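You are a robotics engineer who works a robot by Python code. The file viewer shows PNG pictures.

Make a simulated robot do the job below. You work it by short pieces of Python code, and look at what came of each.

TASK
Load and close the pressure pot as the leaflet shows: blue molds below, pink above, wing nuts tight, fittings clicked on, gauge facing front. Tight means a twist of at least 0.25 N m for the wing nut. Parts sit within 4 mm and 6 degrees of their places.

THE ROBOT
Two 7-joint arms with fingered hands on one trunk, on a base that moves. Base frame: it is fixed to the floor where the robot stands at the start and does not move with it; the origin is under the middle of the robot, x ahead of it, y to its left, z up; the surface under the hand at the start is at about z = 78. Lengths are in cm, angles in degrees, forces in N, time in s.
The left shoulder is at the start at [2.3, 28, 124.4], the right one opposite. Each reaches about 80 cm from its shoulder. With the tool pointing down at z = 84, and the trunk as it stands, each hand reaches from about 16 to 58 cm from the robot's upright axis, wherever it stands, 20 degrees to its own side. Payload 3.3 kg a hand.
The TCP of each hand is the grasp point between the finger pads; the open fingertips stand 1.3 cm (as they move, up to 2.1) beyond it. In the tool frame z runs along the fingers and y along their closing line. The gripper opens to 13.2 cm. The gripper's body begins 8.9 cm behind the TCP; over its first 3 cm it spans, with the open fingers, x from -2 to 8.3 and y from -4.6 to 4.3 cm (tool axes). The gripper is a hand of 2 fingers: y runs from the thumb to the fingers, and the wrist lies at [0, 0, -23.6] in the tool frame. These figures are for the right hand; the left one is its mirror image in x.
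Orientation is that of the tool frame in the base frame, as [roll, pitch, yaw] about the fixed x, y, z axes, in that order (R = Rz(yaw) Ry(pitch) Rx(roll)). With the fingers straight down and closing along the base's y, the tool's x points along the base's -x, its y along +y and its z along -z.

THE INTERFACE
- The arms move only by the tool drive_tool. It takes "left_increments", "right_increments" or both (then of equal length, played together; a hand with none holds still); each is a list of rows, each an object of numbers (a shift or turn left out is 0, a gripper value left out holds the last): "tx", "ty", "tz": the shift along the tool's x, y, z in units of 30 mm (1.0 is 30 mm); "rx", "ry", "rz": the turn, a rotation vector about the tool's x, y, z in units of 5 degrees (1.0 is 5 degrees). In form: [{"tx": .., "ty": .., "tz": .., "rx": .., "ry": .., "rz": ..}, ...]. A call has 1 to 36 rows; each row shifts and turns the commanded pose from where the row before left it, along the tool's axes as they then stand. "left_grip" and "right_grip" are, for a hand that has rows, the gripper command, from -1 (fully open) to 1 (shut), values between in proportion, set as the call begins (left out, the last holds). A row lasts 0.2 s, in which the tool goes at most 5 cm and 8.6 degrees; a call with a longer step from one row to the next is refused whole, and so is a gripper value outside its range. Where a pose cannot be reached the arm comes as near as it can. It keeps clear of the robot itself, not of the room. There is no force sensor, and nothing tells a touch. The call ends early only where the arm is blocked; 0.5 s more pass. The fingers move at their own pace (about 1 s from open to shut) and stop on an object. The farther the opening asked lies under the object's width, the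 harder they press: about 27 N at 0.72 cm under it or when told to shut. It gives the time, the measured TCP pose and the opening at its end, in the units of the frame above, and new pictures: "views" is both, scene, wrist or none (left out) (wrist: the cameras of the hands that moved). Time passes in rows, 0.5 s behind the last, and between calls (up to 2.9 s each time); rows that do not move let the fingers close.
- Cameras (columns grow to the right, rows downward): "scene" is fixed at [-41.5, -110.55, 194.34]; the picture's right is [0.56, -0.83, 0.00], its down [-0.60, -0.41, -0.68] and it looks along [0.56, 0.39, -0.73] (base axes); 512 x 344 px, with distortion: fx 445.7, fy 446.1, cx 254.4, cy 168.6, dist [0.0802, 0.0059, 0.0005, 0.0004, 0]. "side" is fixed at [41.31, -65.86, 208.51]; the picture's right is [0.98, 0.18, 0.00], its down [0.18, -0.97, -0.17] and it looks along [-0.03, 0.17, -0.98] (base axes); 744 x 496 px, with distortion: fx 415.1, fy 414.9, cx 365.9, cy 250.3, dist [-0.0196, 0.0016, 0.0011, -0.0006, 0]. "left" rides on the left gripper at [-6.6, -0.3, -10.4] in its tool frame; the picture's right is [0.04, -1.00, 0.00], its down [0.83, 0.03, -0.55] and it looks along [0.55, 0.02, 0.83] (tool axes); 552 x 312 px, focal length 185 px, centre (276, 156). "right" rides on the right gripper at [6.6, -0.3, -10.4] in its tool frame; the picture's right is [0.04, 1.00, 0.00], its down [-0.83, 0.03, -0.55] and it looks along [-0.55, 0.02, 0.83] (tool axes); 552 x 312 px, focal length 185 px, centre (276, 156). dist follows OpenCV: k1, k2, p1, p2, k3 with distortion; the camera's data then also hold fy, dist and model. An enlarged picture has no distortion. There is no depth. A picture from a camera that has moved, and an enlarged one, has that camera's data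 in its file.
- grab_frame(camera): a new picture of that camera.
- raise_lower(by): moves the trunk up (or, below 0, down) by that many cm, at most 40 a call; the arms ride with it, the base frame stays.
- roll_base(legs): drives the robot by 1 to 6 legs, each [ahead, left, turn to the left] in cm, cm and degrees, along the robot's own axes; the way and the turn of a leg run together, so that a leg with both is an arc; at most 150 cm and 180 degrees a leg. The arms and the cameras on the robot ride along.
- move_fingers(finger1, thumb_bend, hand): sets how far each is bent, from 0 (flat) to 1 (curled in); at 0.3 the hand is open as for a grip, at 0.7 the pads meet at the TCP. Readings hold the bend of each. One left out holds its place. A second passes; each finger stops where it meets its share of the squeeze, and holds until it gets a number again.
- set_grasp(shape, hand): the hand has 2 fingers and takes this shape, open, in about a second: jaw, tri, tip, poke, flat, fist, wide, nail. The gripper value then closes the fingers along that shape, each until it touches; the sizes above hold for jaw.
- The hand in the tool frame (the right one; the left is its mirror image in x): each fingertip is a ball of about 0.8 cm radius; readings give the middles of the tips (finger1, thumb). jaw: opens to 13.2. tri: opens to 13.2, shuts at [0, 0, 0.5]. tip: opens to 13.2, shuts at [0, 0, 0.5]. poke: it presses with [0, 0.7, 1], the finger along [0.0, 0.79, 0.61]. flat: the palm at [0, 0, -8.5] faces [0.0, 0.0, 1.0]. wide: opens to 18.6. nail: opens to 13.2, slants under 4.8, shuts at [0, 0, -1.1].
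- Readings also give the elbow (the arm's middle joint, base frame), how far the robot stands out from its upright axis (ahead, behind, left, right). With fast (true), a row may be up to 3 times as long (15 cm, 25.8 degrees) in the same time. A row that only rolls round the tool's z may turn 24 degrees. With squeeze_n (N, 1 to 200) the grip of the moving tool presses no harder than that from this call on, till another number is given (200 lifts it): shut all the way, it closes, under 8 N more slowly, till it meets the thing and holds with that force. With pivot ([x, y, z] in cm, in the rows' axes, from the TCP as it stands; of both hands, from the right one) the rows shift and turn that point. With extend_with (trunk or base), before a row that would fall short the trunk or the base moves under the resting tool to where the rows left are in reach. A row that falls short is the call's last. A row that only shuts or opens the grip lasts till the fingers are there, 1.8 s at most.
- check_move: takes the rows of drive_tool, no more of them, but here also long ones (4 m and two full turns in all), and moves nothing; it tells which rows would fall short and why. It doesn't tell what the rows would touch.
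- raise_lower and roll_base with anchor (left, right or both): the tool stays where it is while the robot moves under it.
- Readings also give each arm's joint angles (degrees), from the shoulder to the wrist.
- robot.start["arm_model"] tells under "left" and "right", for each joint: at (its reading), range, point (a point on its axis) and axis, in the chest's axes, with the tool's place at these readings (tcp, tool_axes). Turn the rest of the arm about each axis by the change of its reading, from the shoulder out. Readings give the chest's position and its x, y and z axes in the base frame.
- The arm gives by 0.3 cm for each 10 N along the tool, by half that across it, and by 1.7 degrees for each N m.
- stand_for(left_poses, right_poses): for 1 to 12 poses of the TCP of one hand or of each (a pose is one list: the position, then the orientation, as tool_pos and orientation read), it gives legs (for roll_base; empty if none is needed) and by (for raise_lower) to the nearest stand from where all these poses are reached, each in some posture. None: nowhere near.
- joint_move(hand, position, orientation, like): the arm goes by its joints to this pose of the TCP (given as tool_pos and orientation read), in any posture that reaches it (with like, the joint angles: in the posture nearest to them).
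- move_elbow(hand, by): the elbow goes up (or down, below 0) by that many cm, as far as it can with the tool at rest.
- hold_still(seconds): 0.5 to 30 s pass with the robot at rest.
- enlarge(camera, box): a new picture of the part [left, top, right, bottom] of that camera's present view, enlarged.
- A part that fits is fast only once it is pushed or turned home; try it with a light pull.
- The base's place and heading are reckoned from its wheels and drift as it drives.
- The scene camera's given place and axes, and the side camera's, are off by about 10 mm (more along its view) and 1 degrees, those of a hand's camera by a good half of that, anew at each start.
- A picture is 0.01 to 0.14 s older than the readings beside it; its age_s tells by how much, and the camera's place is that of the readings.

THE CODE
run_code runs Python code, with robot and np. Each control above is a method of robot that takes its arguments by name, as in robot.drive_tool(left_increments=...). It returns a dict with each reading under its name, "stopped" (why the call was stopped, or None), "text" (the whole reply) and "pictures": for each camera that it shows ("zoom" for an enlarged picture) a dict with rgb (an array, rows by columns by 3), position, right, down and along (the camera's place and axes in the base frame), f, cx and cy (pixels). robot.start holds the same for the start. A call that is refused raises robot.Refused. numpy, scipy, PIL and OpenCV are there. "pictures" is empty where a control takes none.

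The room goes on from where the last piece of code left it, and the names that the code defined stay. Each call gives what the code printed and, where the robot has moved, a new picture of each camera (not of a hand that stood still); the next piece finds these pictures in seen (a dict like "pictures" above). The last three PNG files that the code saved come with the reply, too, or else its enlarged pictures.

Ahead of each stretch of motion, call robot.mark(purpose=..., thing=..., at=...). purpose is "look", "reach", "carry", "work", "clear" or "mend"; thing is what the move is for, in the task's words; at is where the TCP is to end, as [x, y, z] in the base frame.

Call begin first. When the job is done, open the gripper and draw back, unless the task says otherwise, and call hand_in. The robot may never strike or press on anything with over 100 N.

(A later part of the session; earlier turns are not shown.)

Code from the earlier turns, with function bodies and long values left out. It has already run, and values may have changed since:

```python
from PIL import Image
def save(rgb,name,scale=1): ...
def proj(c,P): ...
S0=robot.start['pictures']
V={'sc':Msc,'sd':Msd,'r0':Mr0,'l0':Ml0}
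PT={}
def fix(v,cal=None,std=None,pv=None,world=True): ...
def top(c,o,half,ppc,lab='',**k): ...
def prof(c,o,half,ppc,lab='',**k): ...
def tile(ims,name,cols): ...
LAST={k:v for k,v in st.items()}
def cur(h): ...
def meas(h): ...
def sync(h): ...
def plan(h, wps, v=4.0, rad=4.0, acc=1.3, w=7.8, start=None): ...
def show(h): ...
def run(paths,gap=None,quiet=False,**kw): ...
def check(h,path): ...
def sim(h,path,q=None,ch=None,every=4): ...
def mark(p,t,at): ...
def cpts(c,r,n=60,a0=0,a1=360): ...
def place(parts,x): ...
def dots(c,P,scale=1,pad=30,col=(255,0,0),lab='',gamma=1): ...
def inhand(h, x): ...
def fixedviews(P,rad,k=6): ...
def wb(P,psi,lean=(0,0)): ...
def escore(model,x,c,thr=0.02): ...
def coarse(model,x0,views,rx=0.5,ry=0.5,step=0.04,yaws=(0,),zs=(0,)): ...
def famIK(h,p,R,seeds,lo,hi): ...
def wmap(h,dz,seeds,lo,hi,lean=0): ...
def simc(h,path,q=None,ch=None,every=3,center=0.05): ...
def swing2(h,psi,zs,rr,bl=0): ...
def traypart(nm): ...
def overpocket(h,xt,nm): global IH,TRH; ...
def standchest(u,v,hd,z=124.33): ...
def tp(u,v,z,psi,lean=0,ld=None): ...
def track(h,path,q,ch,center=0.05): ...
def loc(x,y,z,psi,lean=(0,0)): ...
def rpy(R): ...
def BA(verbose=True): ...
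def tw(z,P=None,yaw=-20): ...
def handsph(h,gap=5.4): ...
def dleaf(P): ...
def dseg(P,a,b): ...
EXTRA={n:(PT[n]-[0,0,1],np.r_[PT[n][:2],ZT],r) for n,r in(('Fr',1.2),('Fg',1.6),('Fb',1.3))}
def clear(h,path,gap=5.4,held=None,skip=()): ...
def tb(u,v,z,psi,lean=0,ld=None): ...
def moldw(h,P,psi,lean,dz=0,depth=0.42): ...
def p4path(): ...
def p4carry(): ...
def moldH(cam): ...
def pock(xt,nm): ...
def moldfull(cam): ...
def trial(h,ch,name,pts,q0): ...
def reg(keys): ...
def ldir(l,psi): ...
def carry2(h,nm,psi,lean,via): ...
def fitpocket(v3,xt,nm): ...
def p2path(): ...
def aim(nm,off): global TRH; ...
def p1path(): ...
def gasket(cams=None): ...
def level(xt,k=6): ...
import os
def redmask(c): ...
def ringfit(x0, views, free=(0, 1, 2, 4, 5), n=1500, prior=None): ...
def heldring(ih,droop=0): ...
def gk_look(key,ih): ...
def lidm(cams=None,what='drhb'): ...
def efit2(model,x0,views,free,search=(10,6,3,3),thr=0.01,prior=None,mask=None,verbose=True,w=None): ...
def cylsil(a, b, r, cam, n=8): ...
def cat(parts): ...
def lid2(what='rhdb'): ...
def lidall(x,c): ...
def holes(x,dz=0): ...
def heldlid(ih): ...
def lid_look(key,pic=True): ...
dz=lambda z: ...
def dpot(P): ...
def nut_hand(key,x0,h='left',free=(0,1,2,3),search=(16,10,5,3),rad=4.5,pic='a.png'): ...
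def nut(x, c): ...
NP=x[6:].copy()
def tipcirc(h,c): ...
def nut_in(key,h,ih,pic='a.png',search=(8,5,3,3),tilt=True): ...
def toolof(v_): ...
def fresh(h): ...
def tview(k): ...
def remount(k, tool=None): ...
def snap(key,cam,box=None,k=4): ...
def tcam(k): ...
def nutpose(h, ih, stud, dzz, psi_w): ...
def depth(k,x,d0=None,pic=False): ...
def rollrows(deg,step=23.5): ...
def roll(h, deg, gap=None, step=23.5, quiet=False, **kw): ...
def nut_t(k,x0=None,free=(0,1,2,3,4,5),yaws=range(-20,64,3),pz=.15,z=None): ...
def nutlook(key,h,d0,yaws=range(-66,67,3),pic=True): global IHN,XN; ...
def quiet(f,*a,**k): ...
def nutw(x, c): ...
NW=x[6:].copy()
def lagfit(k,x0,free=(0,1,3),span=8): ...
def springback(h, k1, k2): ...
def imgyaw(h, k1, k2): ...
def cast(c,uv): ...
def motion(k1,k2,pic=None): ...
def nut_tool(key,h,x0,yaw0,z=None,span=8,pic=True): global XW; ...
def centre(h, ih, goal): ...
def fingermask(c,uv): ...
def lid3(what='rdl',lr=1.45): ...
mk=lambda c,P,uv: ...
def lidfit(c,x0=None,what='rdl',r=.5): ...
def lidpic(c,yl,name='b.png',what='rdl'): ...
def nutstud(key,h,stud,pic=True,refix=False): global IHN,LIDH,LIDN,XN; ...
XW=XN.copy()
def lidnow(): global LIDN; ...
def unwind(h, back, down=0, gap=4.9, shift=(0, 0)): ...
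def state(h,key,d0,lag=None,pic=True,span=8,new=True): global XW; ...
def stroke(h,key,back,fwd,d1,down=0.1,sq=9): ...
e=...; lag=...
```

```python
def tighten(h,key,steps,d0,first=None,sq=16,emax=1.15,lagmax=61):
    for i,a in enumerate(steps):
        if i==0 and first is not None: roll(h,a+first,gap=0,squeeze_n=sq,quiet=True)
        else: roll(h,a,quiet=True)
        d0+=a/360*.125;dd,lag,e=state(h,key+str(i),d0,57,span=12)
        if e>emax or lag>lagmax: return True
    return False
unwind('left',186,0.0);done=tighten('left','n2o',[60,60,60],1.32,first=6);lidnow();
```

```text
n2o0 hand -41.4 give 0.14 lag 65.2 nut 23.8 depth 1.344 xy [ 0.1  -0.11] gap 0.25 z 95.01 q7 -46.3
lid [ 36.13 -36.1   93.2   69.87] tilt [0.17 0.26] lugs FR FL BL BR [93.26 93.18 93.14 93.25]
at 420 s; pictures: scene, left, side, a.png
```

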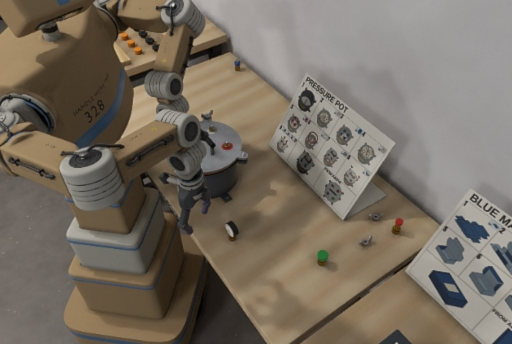

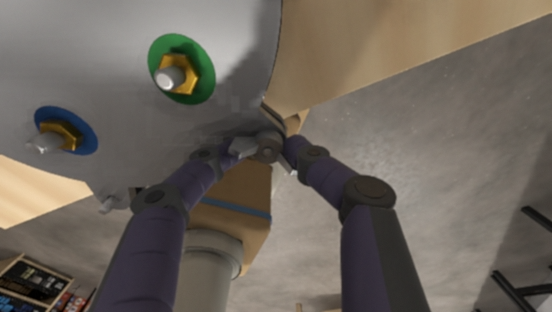

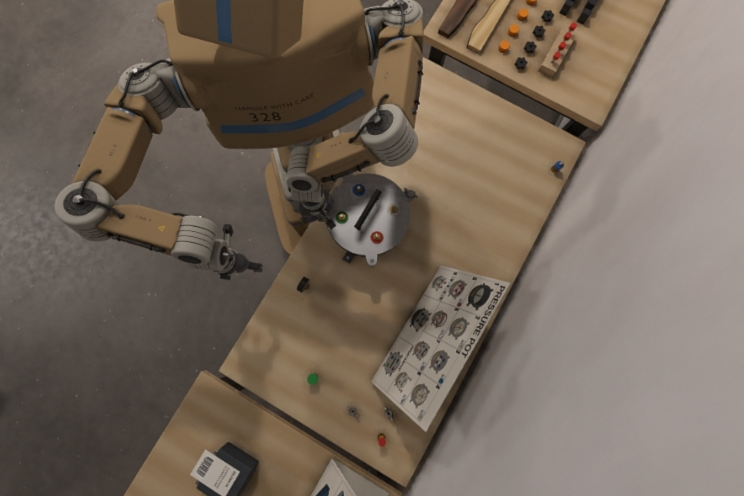

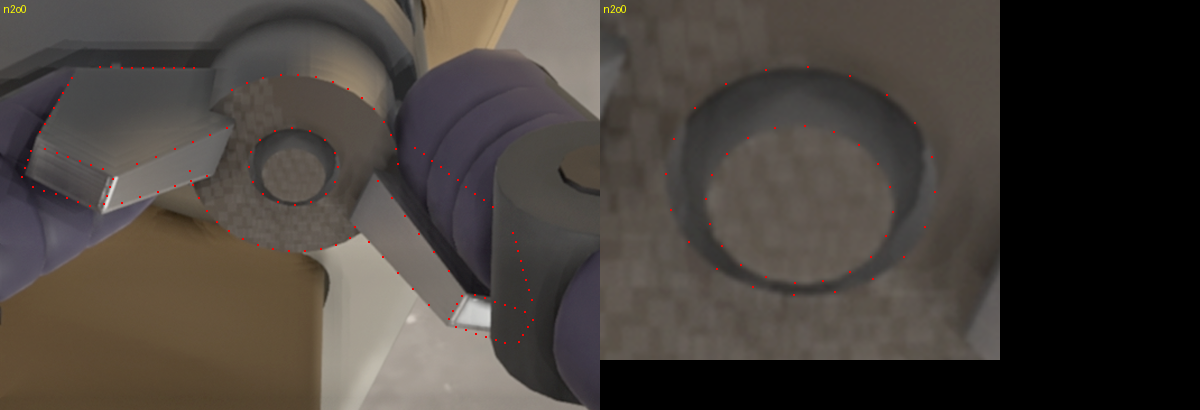

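```python
print(LAST['left_fingertips'],LAST['left_bend'],LAST['left_finger_gap']);show('left');print(LAST['text'])
c=snap('_h','left',None,4);save(c['rgb'],'a.png',.65)
sc,sd=fixedviews(PT['SFR']+[0,0,2],8,6);tile([prof(sc,PT['SFR']+[0,0,2],8,45,gamma=.8),top(sd,PT['SFR'],8,45,gamma=.8)],'b.png',2)
```

```text
[[0.04, 2.1, 0.74], [0.06, -1.65, 0.76]] [0.61, 0.69] 0.25
left t 420.2 meas [ 21.69 -38.78  95.01 -41.4    0.36  -0.05] err [ 0.01  0.09  0.17  0.14  0.36 -0.05] gap 0.25 q [106.1, -16.3, -113.7, 93.9, -60.5, 12.9, -46.3] elb [38.76, -30.1, 134.25]
time_s: 420.2
left_tool_pos: [21.69, -38.78, 95.01]
left_orientation: [-179.8, -0.3, 138.6]
left_finger_gap: 0.25
left_shape: jaw
left_bend: [0.61, 0.69]
left_fingertips: [[0.04, 2.1, 0.74], [0.06, -1.65, 0.76]]
left_joint angles: [106.1, -16.3, -113.7, 93.9, -60.5, 12.9, -46.3]
left_elbow: [38.76, -30.1, 134.25]
right_tool_pos: [5.96, -58.27, 101.9]
right_orientation: [179.7, -0.1, 97.4]
right_finger_gap: 5.36
right_shape: jaw
right_bend: [0.54, 0.53]
right_fingertips: [[0.02, 3.43, 0.48], [-0.09, -3.52, 0.4]]
right_joint angles: [105.5, 31.1, -102.1, 100.1, -83.3, 11.6, 86.5]
right_elbow: [-14.25, -54.07, 134.55]
left joints allow a turn about the tool's z of: [0.0, -220.0]
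trunk travel left (down, up): [-56.3, 19.8]
robot x, y, heading: [10.62, -11.74, -64.5]
stands out: [44.5, 29.0, 34.2, 47.5]
chest position: [10.64, -12.57, 128.01]
chest axes: [[0.43, -0.9027, -0.0131], [0.9028, 0.43, 0.0019], [0.0039, -0.0127, 0.9999]]
at 420 s; pictures: a.png, b.png
```

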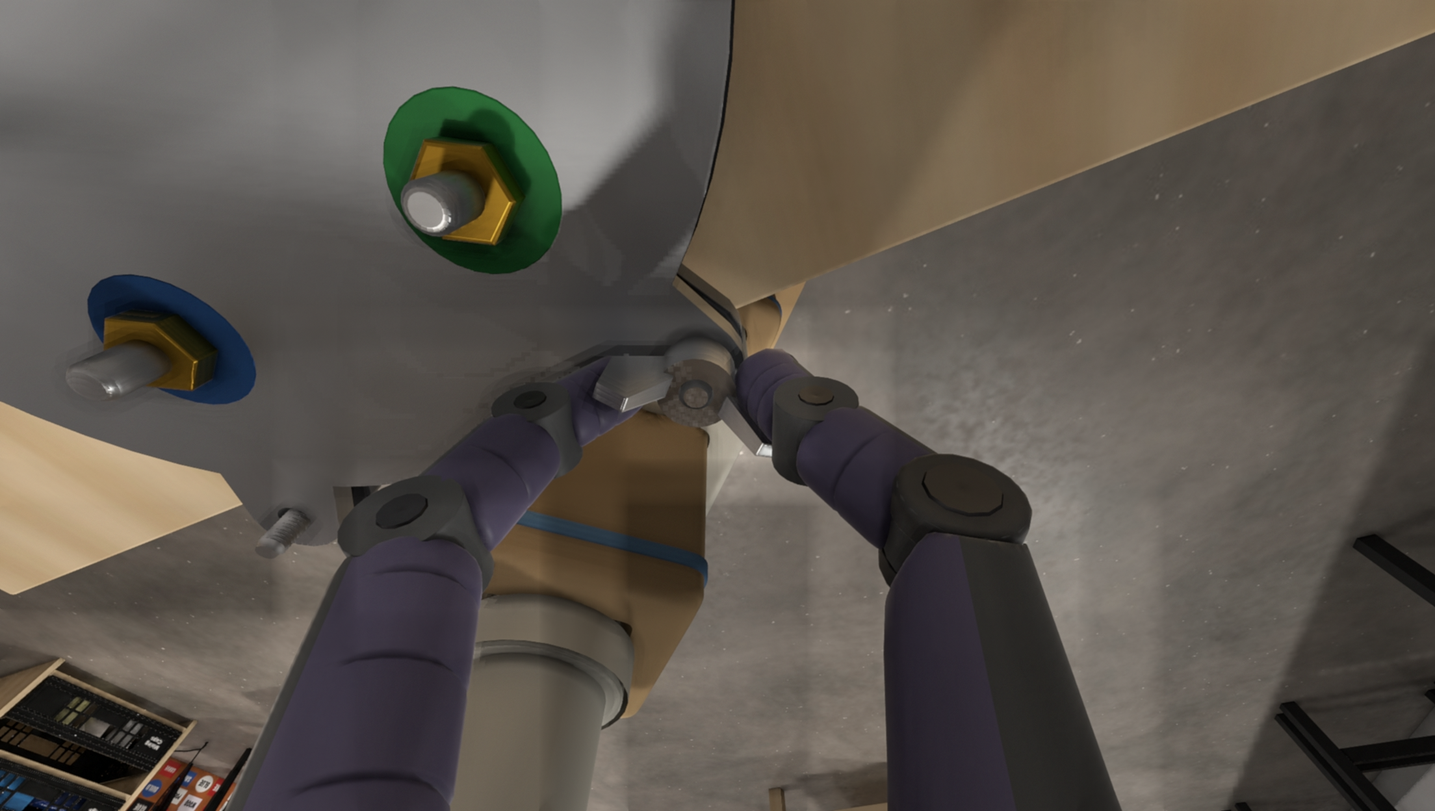

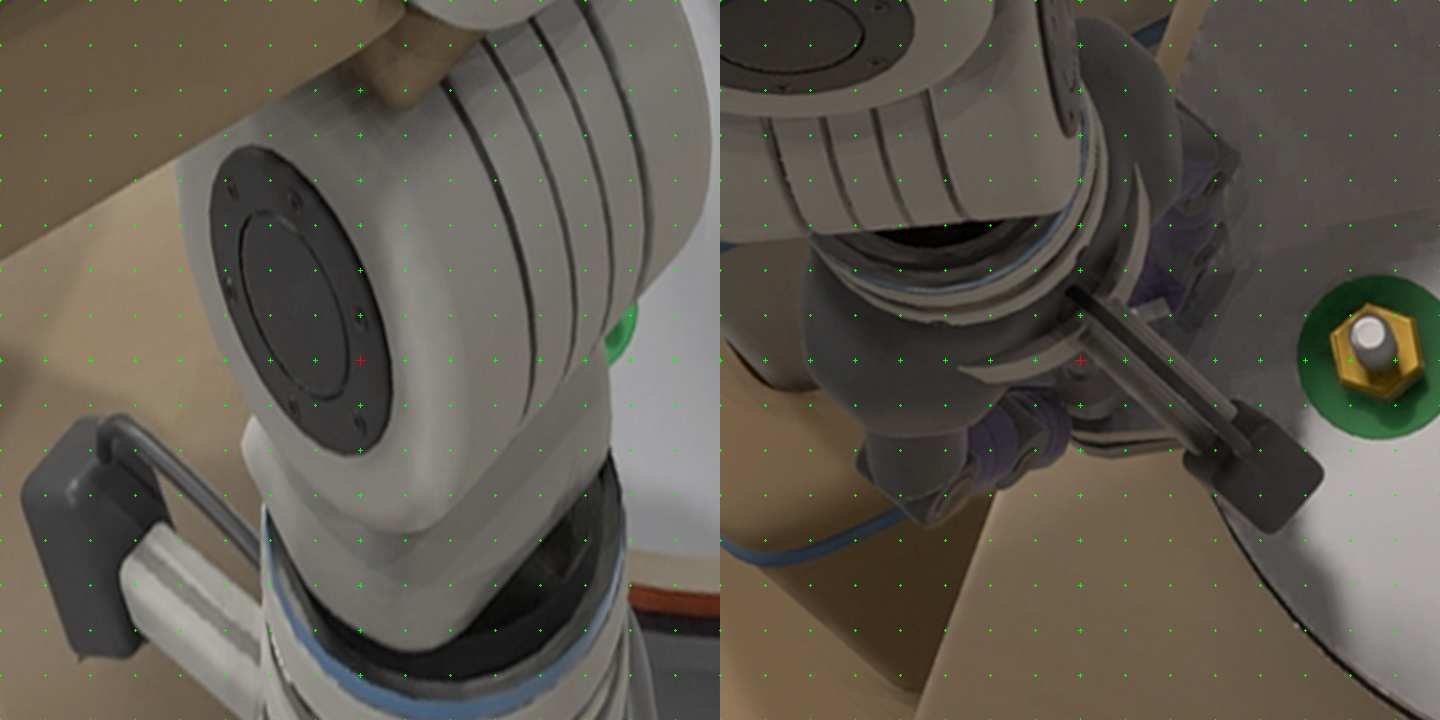

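```python
def tighten(h,key,steps,d0,first=None,sq=16,emax=1.15,lag0=None):
    for i,a in enumerate(steps):
        if i==0 and first is not None: roll(h,a+first,gap=0,squeeze_n=sq,quiet=True)
        else: roll(h,a,quiet=True)
        d0+=a/360*.125;dd,lag,e=state(h,key+str(i),d0,60,span=15)
        if lag0 is None: lag0=lag
        if e>emax or lag>lag0+4: return True
    return False
done=tighten('left','n2p',[60,60],1.344,lag0=65);print(done,LAST['left_fingertips']);lidnow();
```

```text
n2p0 hand -101.2 give 0.34 lag 63.0 nut -38.2 depth 1.359 xy [ 0.01 -0.14] gap 0.16 z 94.81 q7 -106.3
n2p1 hand -161.0 give 0.54 lag 63.0 nut -98.0 depth 1.378 xy [-0.06 -0.17] gap 0.19 z 94.65 q7 -165.6
False [[0.02, 1.4, 0.58], [-0.04, -1.12, 0.62]]
lid [ 36.13 -36.1   93.19  69.87] tilt [0.2  0.18] lugs FR FL BL BR [93.24 93.18 93.12 93.22]
at 423 s; pictures: scene, left, side, a.png
```

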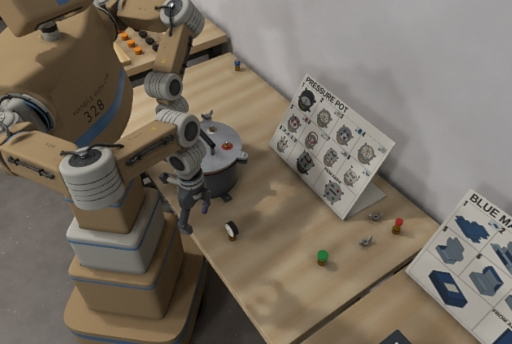

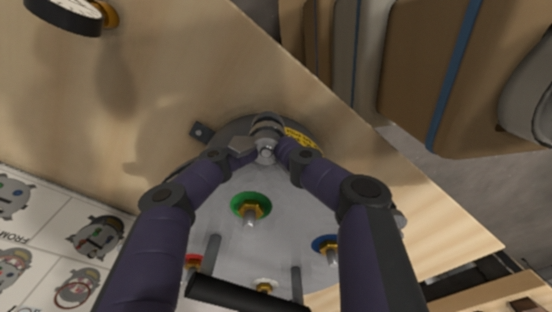

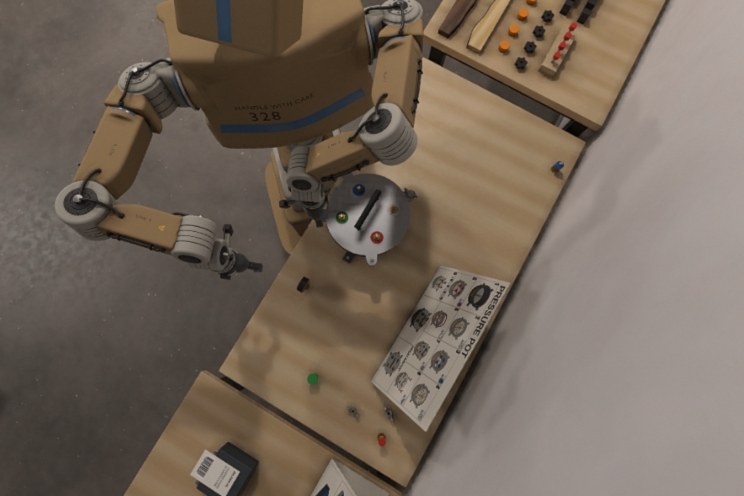

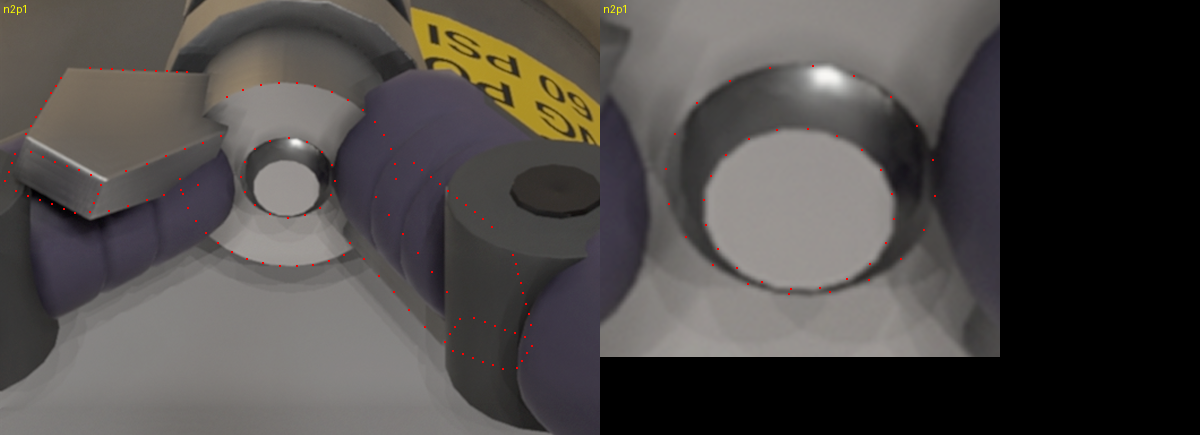

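```python
unwind('left',191,0.0);done=tighten('left','n2q',[70,60,55],1.378,first=6,sq=14);print(done,LAST['left_fingertips']);lidnow();
```

```text
n2q0 hand -46.0 give 0.54 lag 61.4 nut 15.4 depth 1.363 xy [-0.04  0.04] gap 1.41 z 94.6 q7 -50.7
n2q1 hand -103.9 give 2.64 lag 61.9 nut -42.0 depth 1.473 xy [-0.27 -0.19] gap 1.0 z 94.65 q7 -109.6
True [[-0.02, 0.81, 0.26], [0.03, -1.07, 0.33]]
lid [ 36.14 -36.12  93.17  69.93] tilt [0.1  0.16] lugs FR FL BL BR [93.21 93.16 93.13 93.2 ]
at 431 s; pictures: scene, left, side, a.png
```

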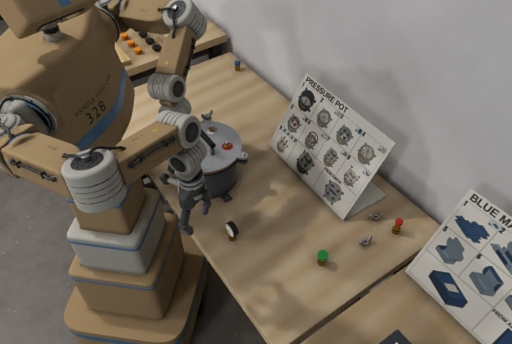

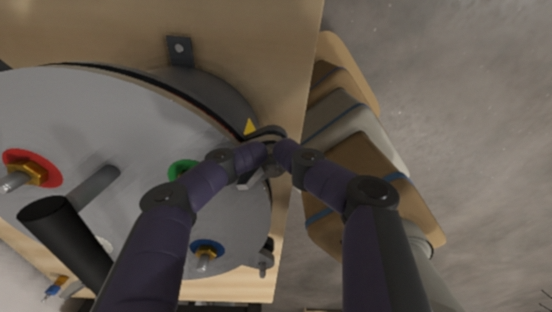

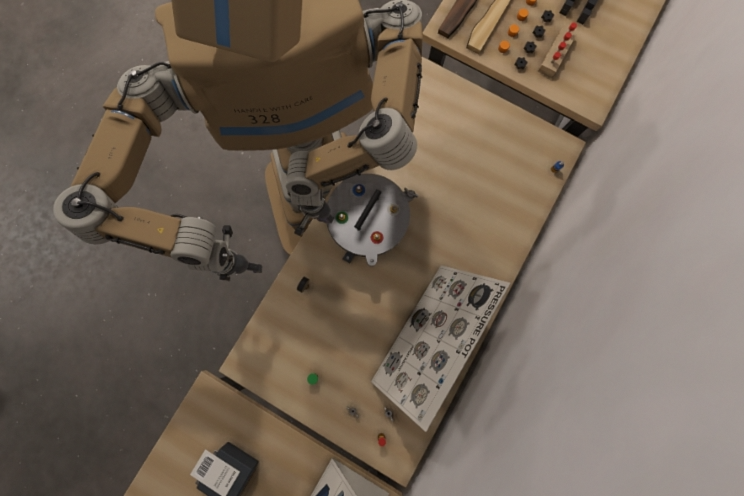

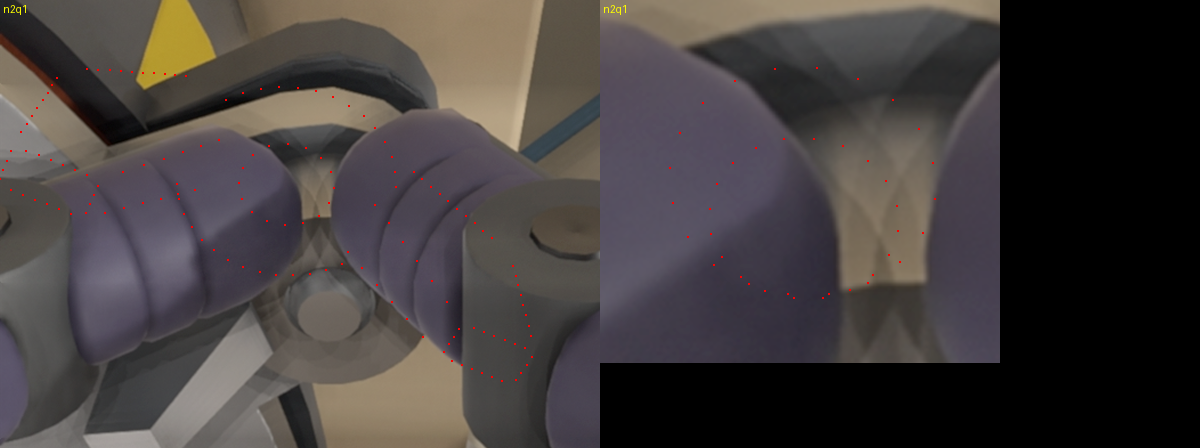

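```python
show('left');print(cur('left').round(2),LAST['left_fingertips'],LAST['left_bend'],LAST['chest position'],LAST['robot x, y, heading'])
c=snap('t1','left',None,4);save(c['rgb'],'a.png',.65)
z=snap('_z','left',[205,105,345,225],6);save(z['rgb'],'b.png',1.2)
print('stud in tool',inhand('left',np.r_[PT['SFR'],0,0,0])[0].round(2))
```

```text
left t 430.9 meas [  21.69  -39.79   94.65 -103.9     0.68    0.24] err [ 0.01 -0.92 -0.19  2.64  0.68  0.24] gap 1.0 q [105.6, -16.4, -114.1, 93.0, -60.2, 12.3, -109.6] elb [38.55, -30.5, 134.42]
[  21.68  -38.87   94.84 -106.54    0.     -0.  ] [[-0.02, 0.81, 0.26], [0.03, -1.07, 0.33]] [0.71, 0.68] [10.54, -13.22, 128.21] [10.62, -11.77, -64.6]
stud in tool [ 0.98 -0.39  0.05]
at 431 s; pictures: a.png, b.png
```

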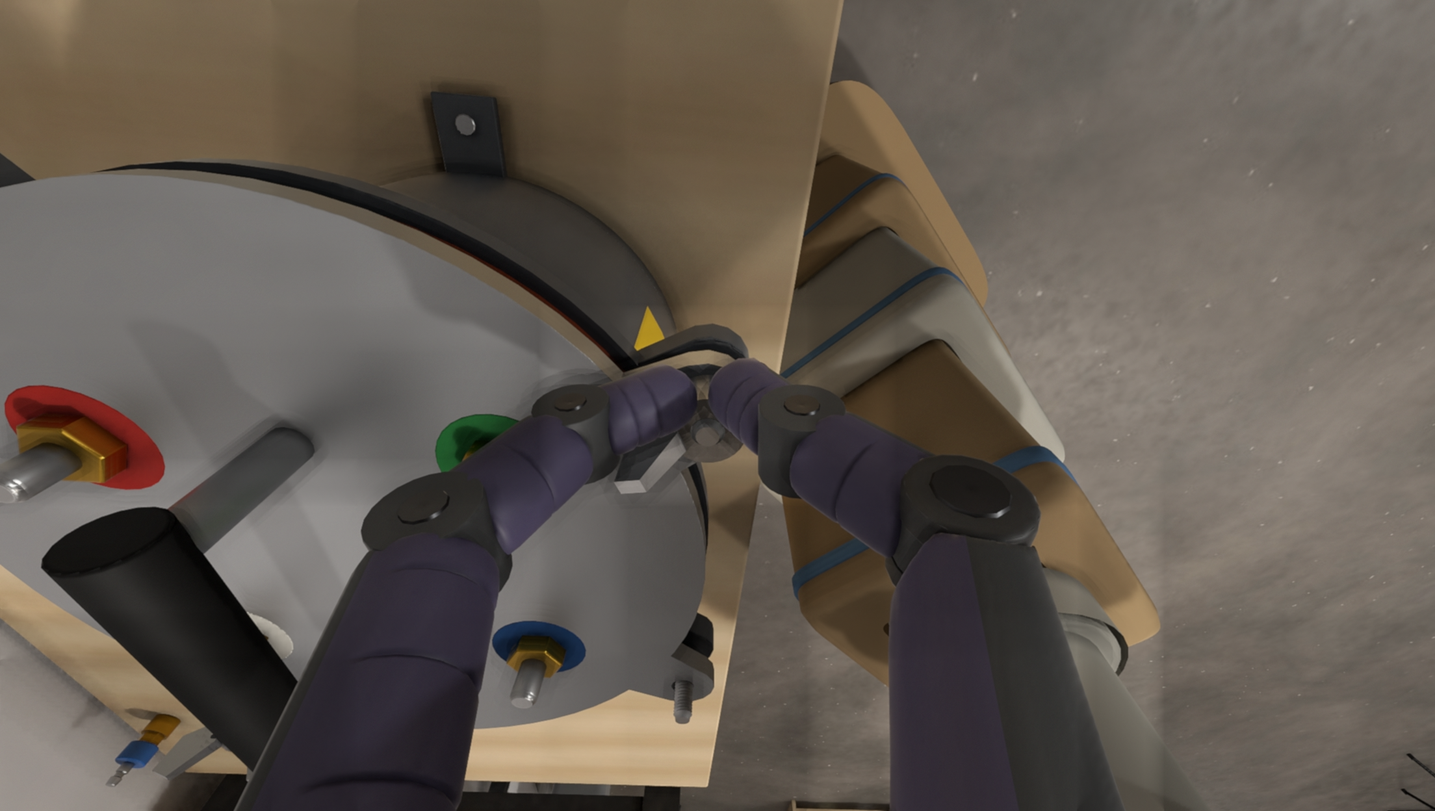

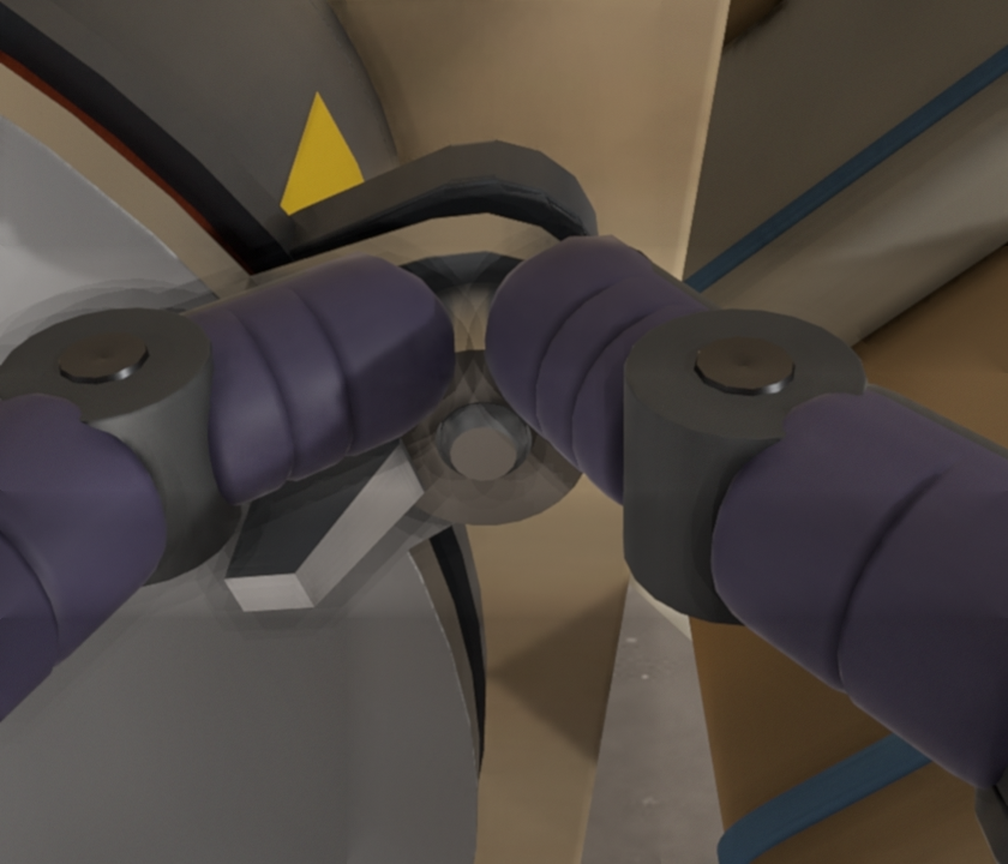

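```python
w=cur('left');d=np.array([-.15,-1.5,0,4,0,0]);mark('clear','wing nut',w+d+dz(2))
run({'left':np.array([w+d*.45,w+d*.8,w+d,w+d+dz(.4),w+d+dz(1.2)])},{'left':4.9})
print(LAST['left_fingertips'],LAST['chest position'],LAST['robot x, y, heading'])
snap('n2r','left',[205,85,345,225],6);c,F=tcam('n2r');s=inhand('left',np.r_[PT['SFR'],0,0,0])[0];x=np.r_[s[0],-s[1],-s[2]-1.4,112,0,0,NW]
x=coarse(lambda q:nutw(q,c),x,[c],rx=.4,ry=.4,step=.08,yaws=np.arange(-12,13,3));x,im=lagfit('n2r',x,free=(0,1,2,3),span=4);print(x[:4].round(2),'nut yaw',(meas('left')[3]+x[3]).round(1))
dd,im2=depth('n2r',np.r_[x[:6],NP],1.42);tile([im,im2],'a.png',2);lidnow();
```

```text
left t 432.3 meas [  21.57  -40.27   95.9  -102.5     0.22    0.05] err [ 0.04  0.1  -0.14  0.04  0.22  0.05] gap 4.97 q [105.0, -16.8, -110.9, 88.8, -64.9, 14.2, -111.8] elb [38.43, -30.31, 133.99]
[[-0.13, 3.3, 0.54], [-0.01, -3.39, 0.38]] [10.71, -12.55, 128.15] [10.62, -11.73, -64.5]
[  1.45   0.18  -2.74 106.78] nut yaw 4.3
n2r stud tip above nut bottom 1.403 r 0.3 side -0.0 hole 0.44
lid [ 36.13 -36.12  93.18  69.95] tilt [-0.01  0.11] lugs FR FL BL BR [93.19 93.16 93.17 93.21]
at 433 s; pictures: scene, left, side, a.png
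```

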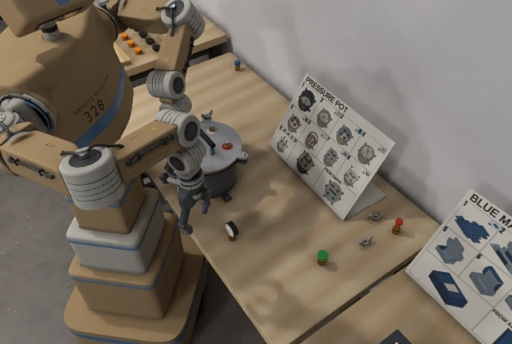

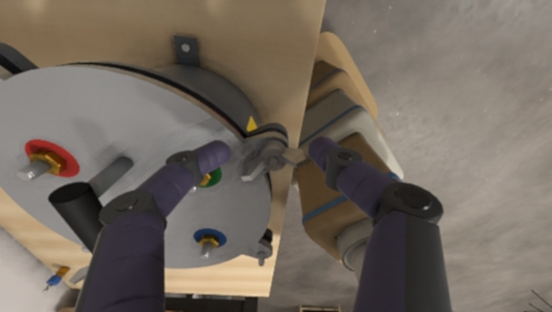

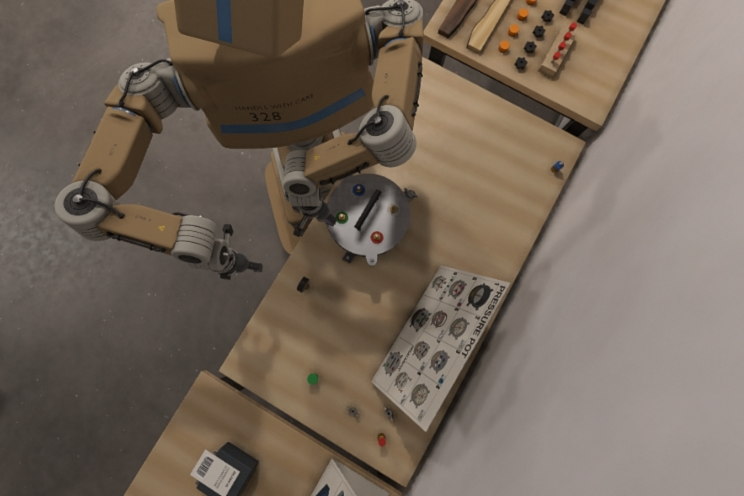

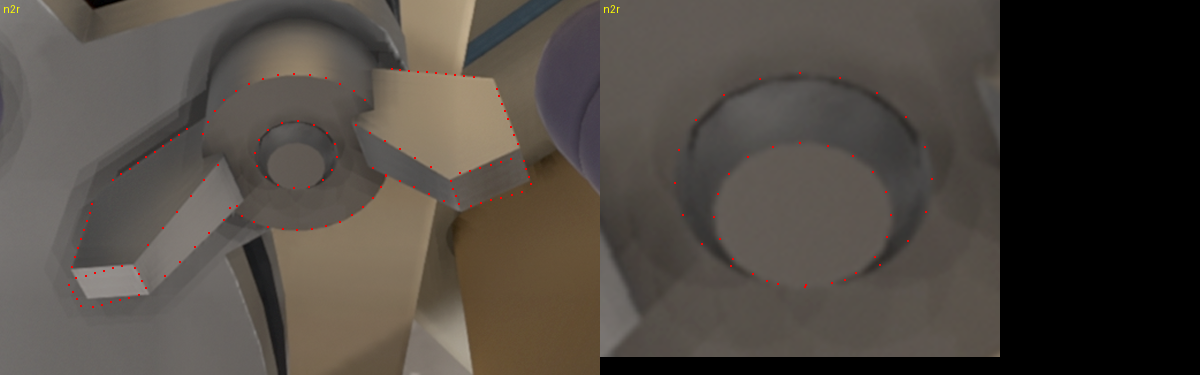

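```python
def nutcheck(stud,yaw0,depth0=1.42,views=None,span=20):
    sc,sd=fixedviews(PT[stud]+[0,0,.3],3.5,6);vs=[sc,sd] if views is None else [(sc,sd)[i] for i in views]
    x=np.r_[PT[stud]-[0,0,depth0],yaw0,0,0,NP];best=max((sum(escore(lambda q:nut(q,v_),x+np.r_[0,0,0,a,np.zeros(10)],v_) for v_ in vs),a) for a in np.arange(-span,span+1,2));x[3]+=best[1]
    x=efit2(nut,x,vs,[0,1,2,3],search=(4,3,2),verbose=False,prior={0:.03,1:.03});print(stud,'offset',(x[:3]-PT[stud]).round(2),'yaw world',x[3].round(1));return x,[dots(v_,nut(x,v_)[0],500,pad=25,gamma=.8,lab=stud) for v_ in(sc,sd)]
x1,ims=nutcheck('SBL',-28.4,1.47,span=88)
old=V['pot_sd'];tile(ims,'a.png',2)
```

```text
SBL offset [ 0.    0.05 -1.41] yaw world -21.5
at 433 s; pictures: a.png
```

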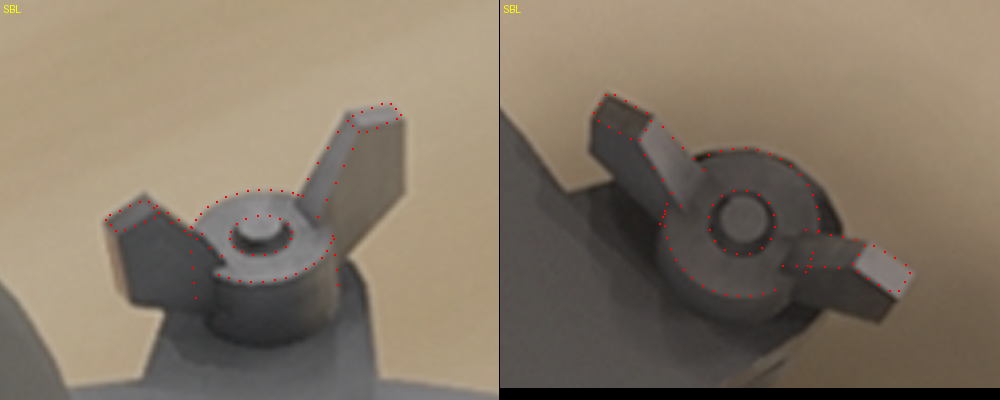

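```python
def depthf(stud,x,v_):
    m1=lambda q,c:place([cpts([0,0,1.2],1,20,25,155),cpts([0,0,1.2],1,20,205,335),cpts([0,0,1.2],.43,24)],q)
    x=x.copy();x[:2]=PT[stud][:2];x=efit2(m1,x,[v_],[0,1],search=(4,3,2),verbose=False)
    m2=lambda q,c:place([cpts([0,0,q[14]],.3,32)],q)
    best=max((escore(lambda q:m2(q,v_),np.r_[x[:14],d],v_),d) for d in np.arange(1.2,1.6,.01));q=efit2(m2,np.r_[x[:14],best[1]],[v_],[14],search=(2,2),verbose=False)
    print(stud,'depth',round(best[1],3),q[14].round(3));return dots(v_,np.vstack([m1(q,v_)[0],m2(q,v_)[0][::2]]),700,pad=10,gamma=.8)
sc,sd=fixedviews(PT['SBL']+[0,0,.3],3.5,6);tile([depthf('SBL',x1,sc),depthf('SBL',x1,sd)],'a.png',2)
print(sorted(os.listdir('pics'))[-8:],len(os.listdir('pics')))
```

```text
SBL depth 1.45 1.442
SBL depth 1.32 1.367
['996_zoom.json', '996_zoom.png', '997_zoom.json', '997_zoom.png', '998_zoom.json', '998_zoom.png', '999_zoom.json', '999_zoom.png'] 4984
at 433 s; pictures: a.png
```

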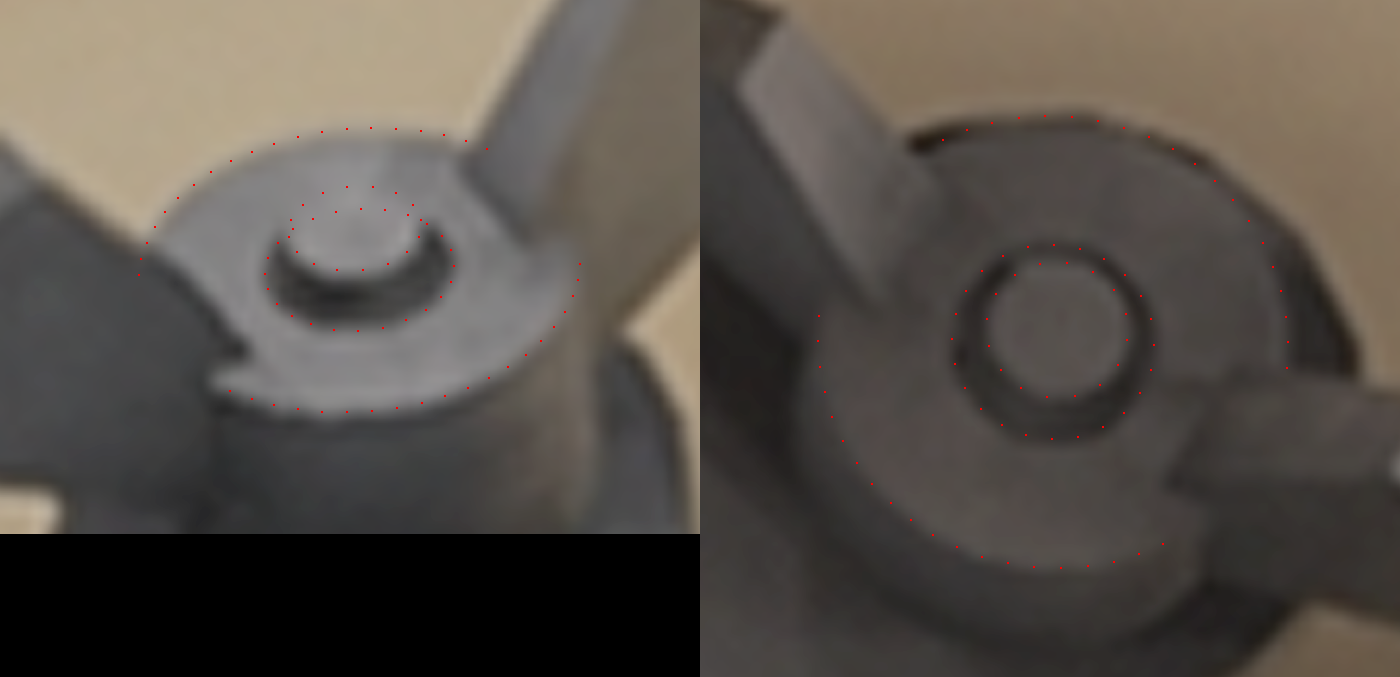

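```python
import json,re
fs=sorted([f for f in os.listdir('pics') if f.endswith('_zoom.json')],key=lambda f:int(f.split('_')[0]));print(len(fs),fs[-1]);print(open('pics/'+fs[-1]).read()[:600])
sel=[]
for f in fs[-900:]:
    j=json.load(open('pics/'+f));j=j.get('camera',j) if isinstance(j.get('camera',None),dict) else j
    try: pos=np.array(j['position'])
    except Exception: continue
    if np.linalg.norm(pos-np.array(S0['side']['position']))>1: continue
    c=fix(dict(j,name='side'));uv=proj(c,PT['SBL']+[0,0,.5]);W,H=Image.open('pics/'+f[:-4]+'png').size
    if 45<uv[0]<W-45 and 45<uv[1]<H-45: sel.append((f,c))
print([f for f,c in sel])
ims=[]
for f,c in sel[-24:]:
    c['rgb']=np.array(Image.open('pics/'+f[:-4]+'png').convert('RGB'));ims.append(top(c,PT['SBL']+[0,0,1.0],3,40,f[:-10],gamma=.7,grid=0))
tile(ims,'a.png',6)
```

```text
2004 2381_zoom.json
{"position": [41.31, -65.86, 208.51], "right": [0.9829, 0.1841, 0.0], "down": [0.1813, -0.9682, -0.1725], "along": [-0.0317, 0.1695, -0.985], "f": 2483.0, "cx": 100.8, "cy": 597.0, "age_s": 0.04}
['1347_zoom.json', '1369_zoom.json', '1391_zoom.json', '1413_zoom.json', '1532_zoom.json', '1567_zoom.json', '1599_zoom.json', '1631_zoom.json', '1663_zoom.json', '1695_zoom.json', '1727_zoom.json', '1759_zoom.json', '1766_zoom.json', '2119_zoom.json', '2184_zoom.json', '2220_zoom.json', '2229_zoom.json', '2244_zoom.json', '2254_zoom.json', '2268_zoom.json', '2278_zoom.json', '2318_zoom.json', '2332_zoom.json', '2375_zoom.json', '2379_zoom.json', '2381_zoom.json']
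at 433 s; pictures: a.png
```

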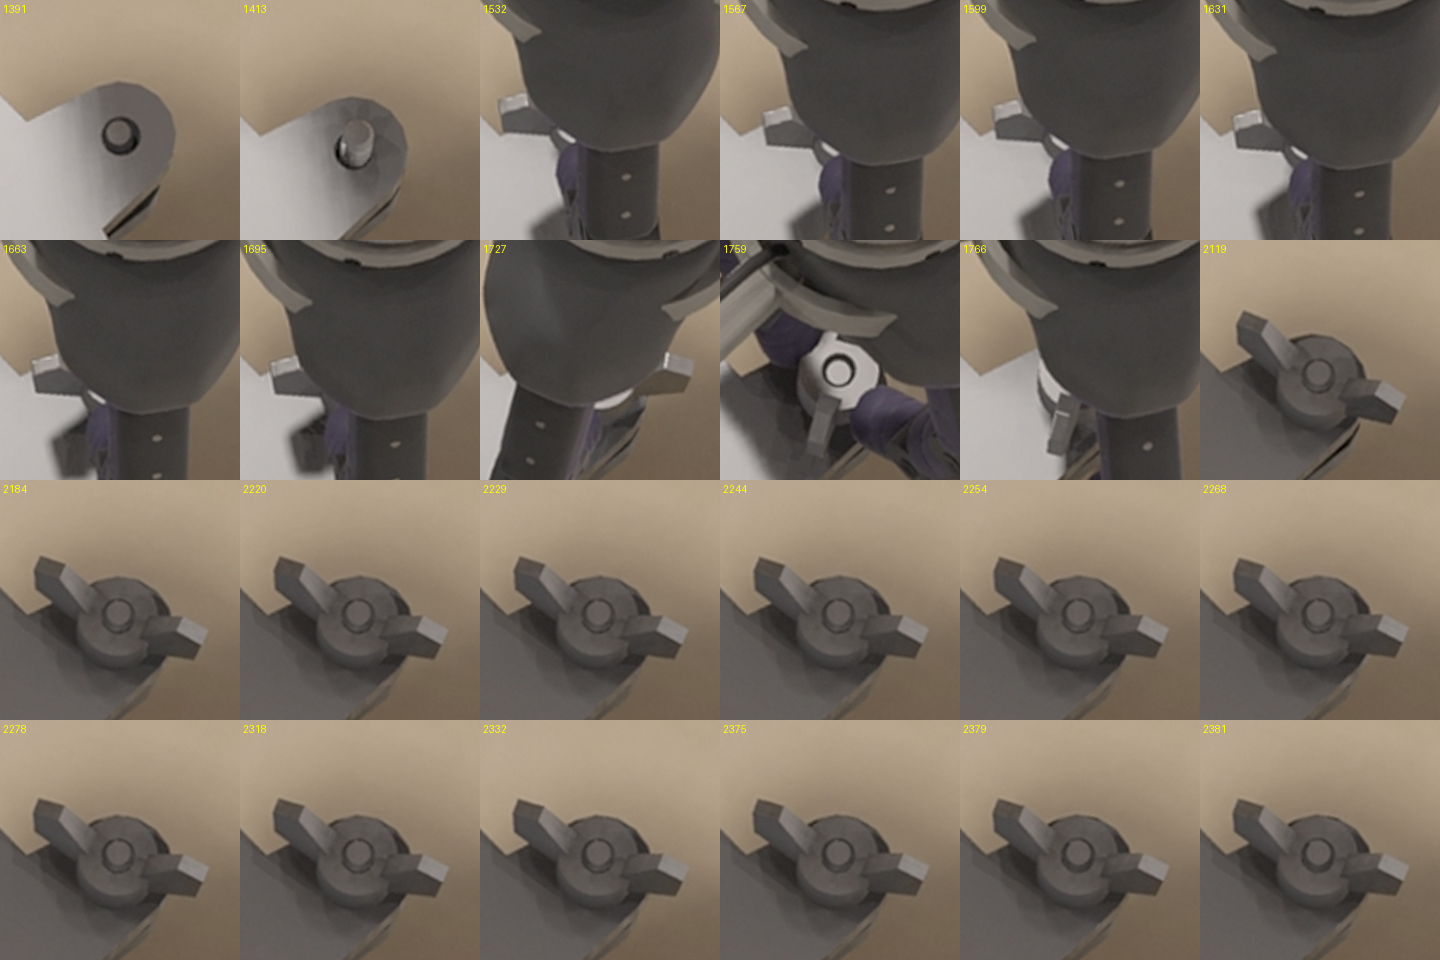

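```python
EXTRA['nutFR']=(PT['SFR']+[0,0,-.2],PT['SFR']+[0,0,-.1],2.6)
sync('left');w=cur('left');ps=x1[3]-48
wn=wb(np.r_[PT['SBL'][:2],94.68],ps)+[-.1,0,0,0,0,0];print(wn.round(2))
pa=plan('left',[(w+dz(3.2),2),np.r_[tb(-5,-4,101,0)[:3],w[3]+8,0,0],np.r_[tb(5,7.5,101,0)[:3],wn[3]-3,0,0],(wn+dz(4),2.5),(wn,1.2)],v=3.5,rad=2.5)
r=check('left',pa);clear('left',pa[2:-3],gap=4.9);q=sim('left',pa,every=4)
```

```text
[ 46.38 -28.25  94.68 -70.     0.     0.  ]
check 14 every row is in reach
left fingertips at the last pose, as now bent (base frame): [[49.5, -27.2, 94.2], [43.4, -29.4, 94.2]]
clear {'pot': (2.9, 1, [8.0, 11.0, 98.0]), 'handle': (1.1, 1, [-3.0, -2.0, 101.0]), 'nutBL': (0.8, 1, [8.0, 11.0, 98.0]), 'nutFR': (1.5, 0, [-9.0, -7.0, 100.0])}
0 [  21.6  -40.3   96.8 -102.5    0.2    0.1] [ 106.  -17. -110.   88.  -65.   16. -112.] 0.02 elbow [ 38. -30. 134.]
4 [ 31.1 -36.9 101.  -91.2   0.    0. ] [ 111.    4. -106.  108.  -70.   14. -102.] 0.0 elbow [ 48. -27. 137.]
8 [ 43.  -30.4 100.5 -72.8   0.    0. ] [ 112.   30. -110.  127.  -72.    9.  -93.] 0.0 elbow [ 59. -19. 137.]
12 [ 46.4 -28.3  95.5 -70.    0.    0. ] [ 105.   37. -116.  127.  -69.   -1.  -99.] 0.0 elbow [ 61. -17. 133.]
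13 [ 46.4 -28.3  94.7 -70.    0.    0. ] [ 104.   37. -117.  126.  -69.   -2.  -99.] 0.01 elbow [ 61. -17. 133.]
at 433 s; pictures: scene, side
```

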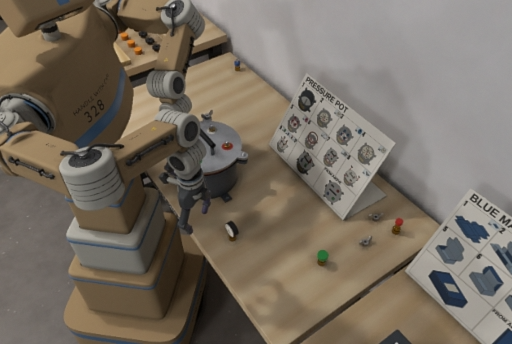

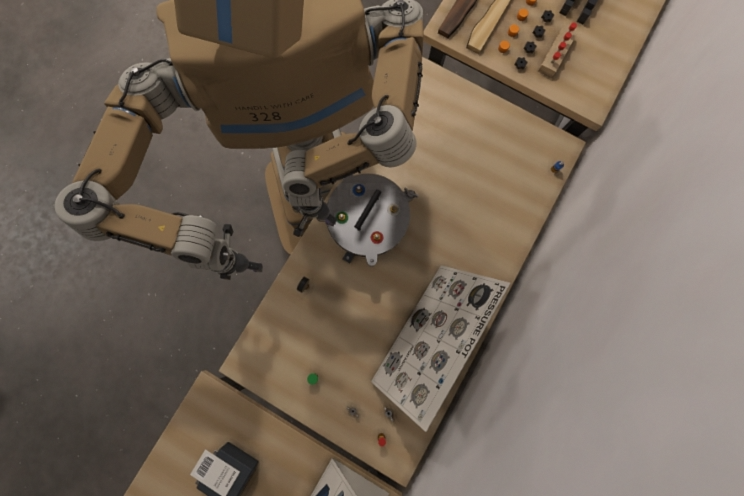

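```python
wn=wb(np.r_[PT['SBL'][:2],94.7],ps)+[.12,0,0,0,0,0];mark('reach','wing nut',wn)
pa=plan('left',[(w+dz(3.4),2),np.r_[tb(-5,-4,101.4,0)[:3],w[3]+8,0,0],np.r_[tb(5,7.5,101.4,0)[:3],wn[3]-3,0,0],(wn+dz(4.4),2.5),(wn,1.0)],v=3.5,rad=2.5)
r=check('left',pa);assert 'every row' in r['text']
run({'left':pa});dd,lag,e=state('left','n1F',1.46,48);E0=e;snap('t0','left',None,4);
```

```text
check 15 every row is in reach
left fingertips at the last pose, as now bent (base frame): [[49.7, -27.2, 94.2], [43.6, -29.4, 94.2]]
left t 436.5 meas [ 46.69 -28.21  94.78 -69.9    0.38  -0.18] err [ 0.09  0.04  0.08  0.1   0.38 -0.18] gap 4.95 q [106.6, 37.2, -119.7, 126.7, -66.4, -1.1, -99.5] elb [61.27, -16.93, 133.67]
n1F hand -69.9 give 0.10 lag 47.9 nut -22.0 depth 1.411 xy [0.13 0.1 ] gap 4.95 z 94.78 q7 -99.5
at 437 s; pictures: scene, left, side, a.png
```

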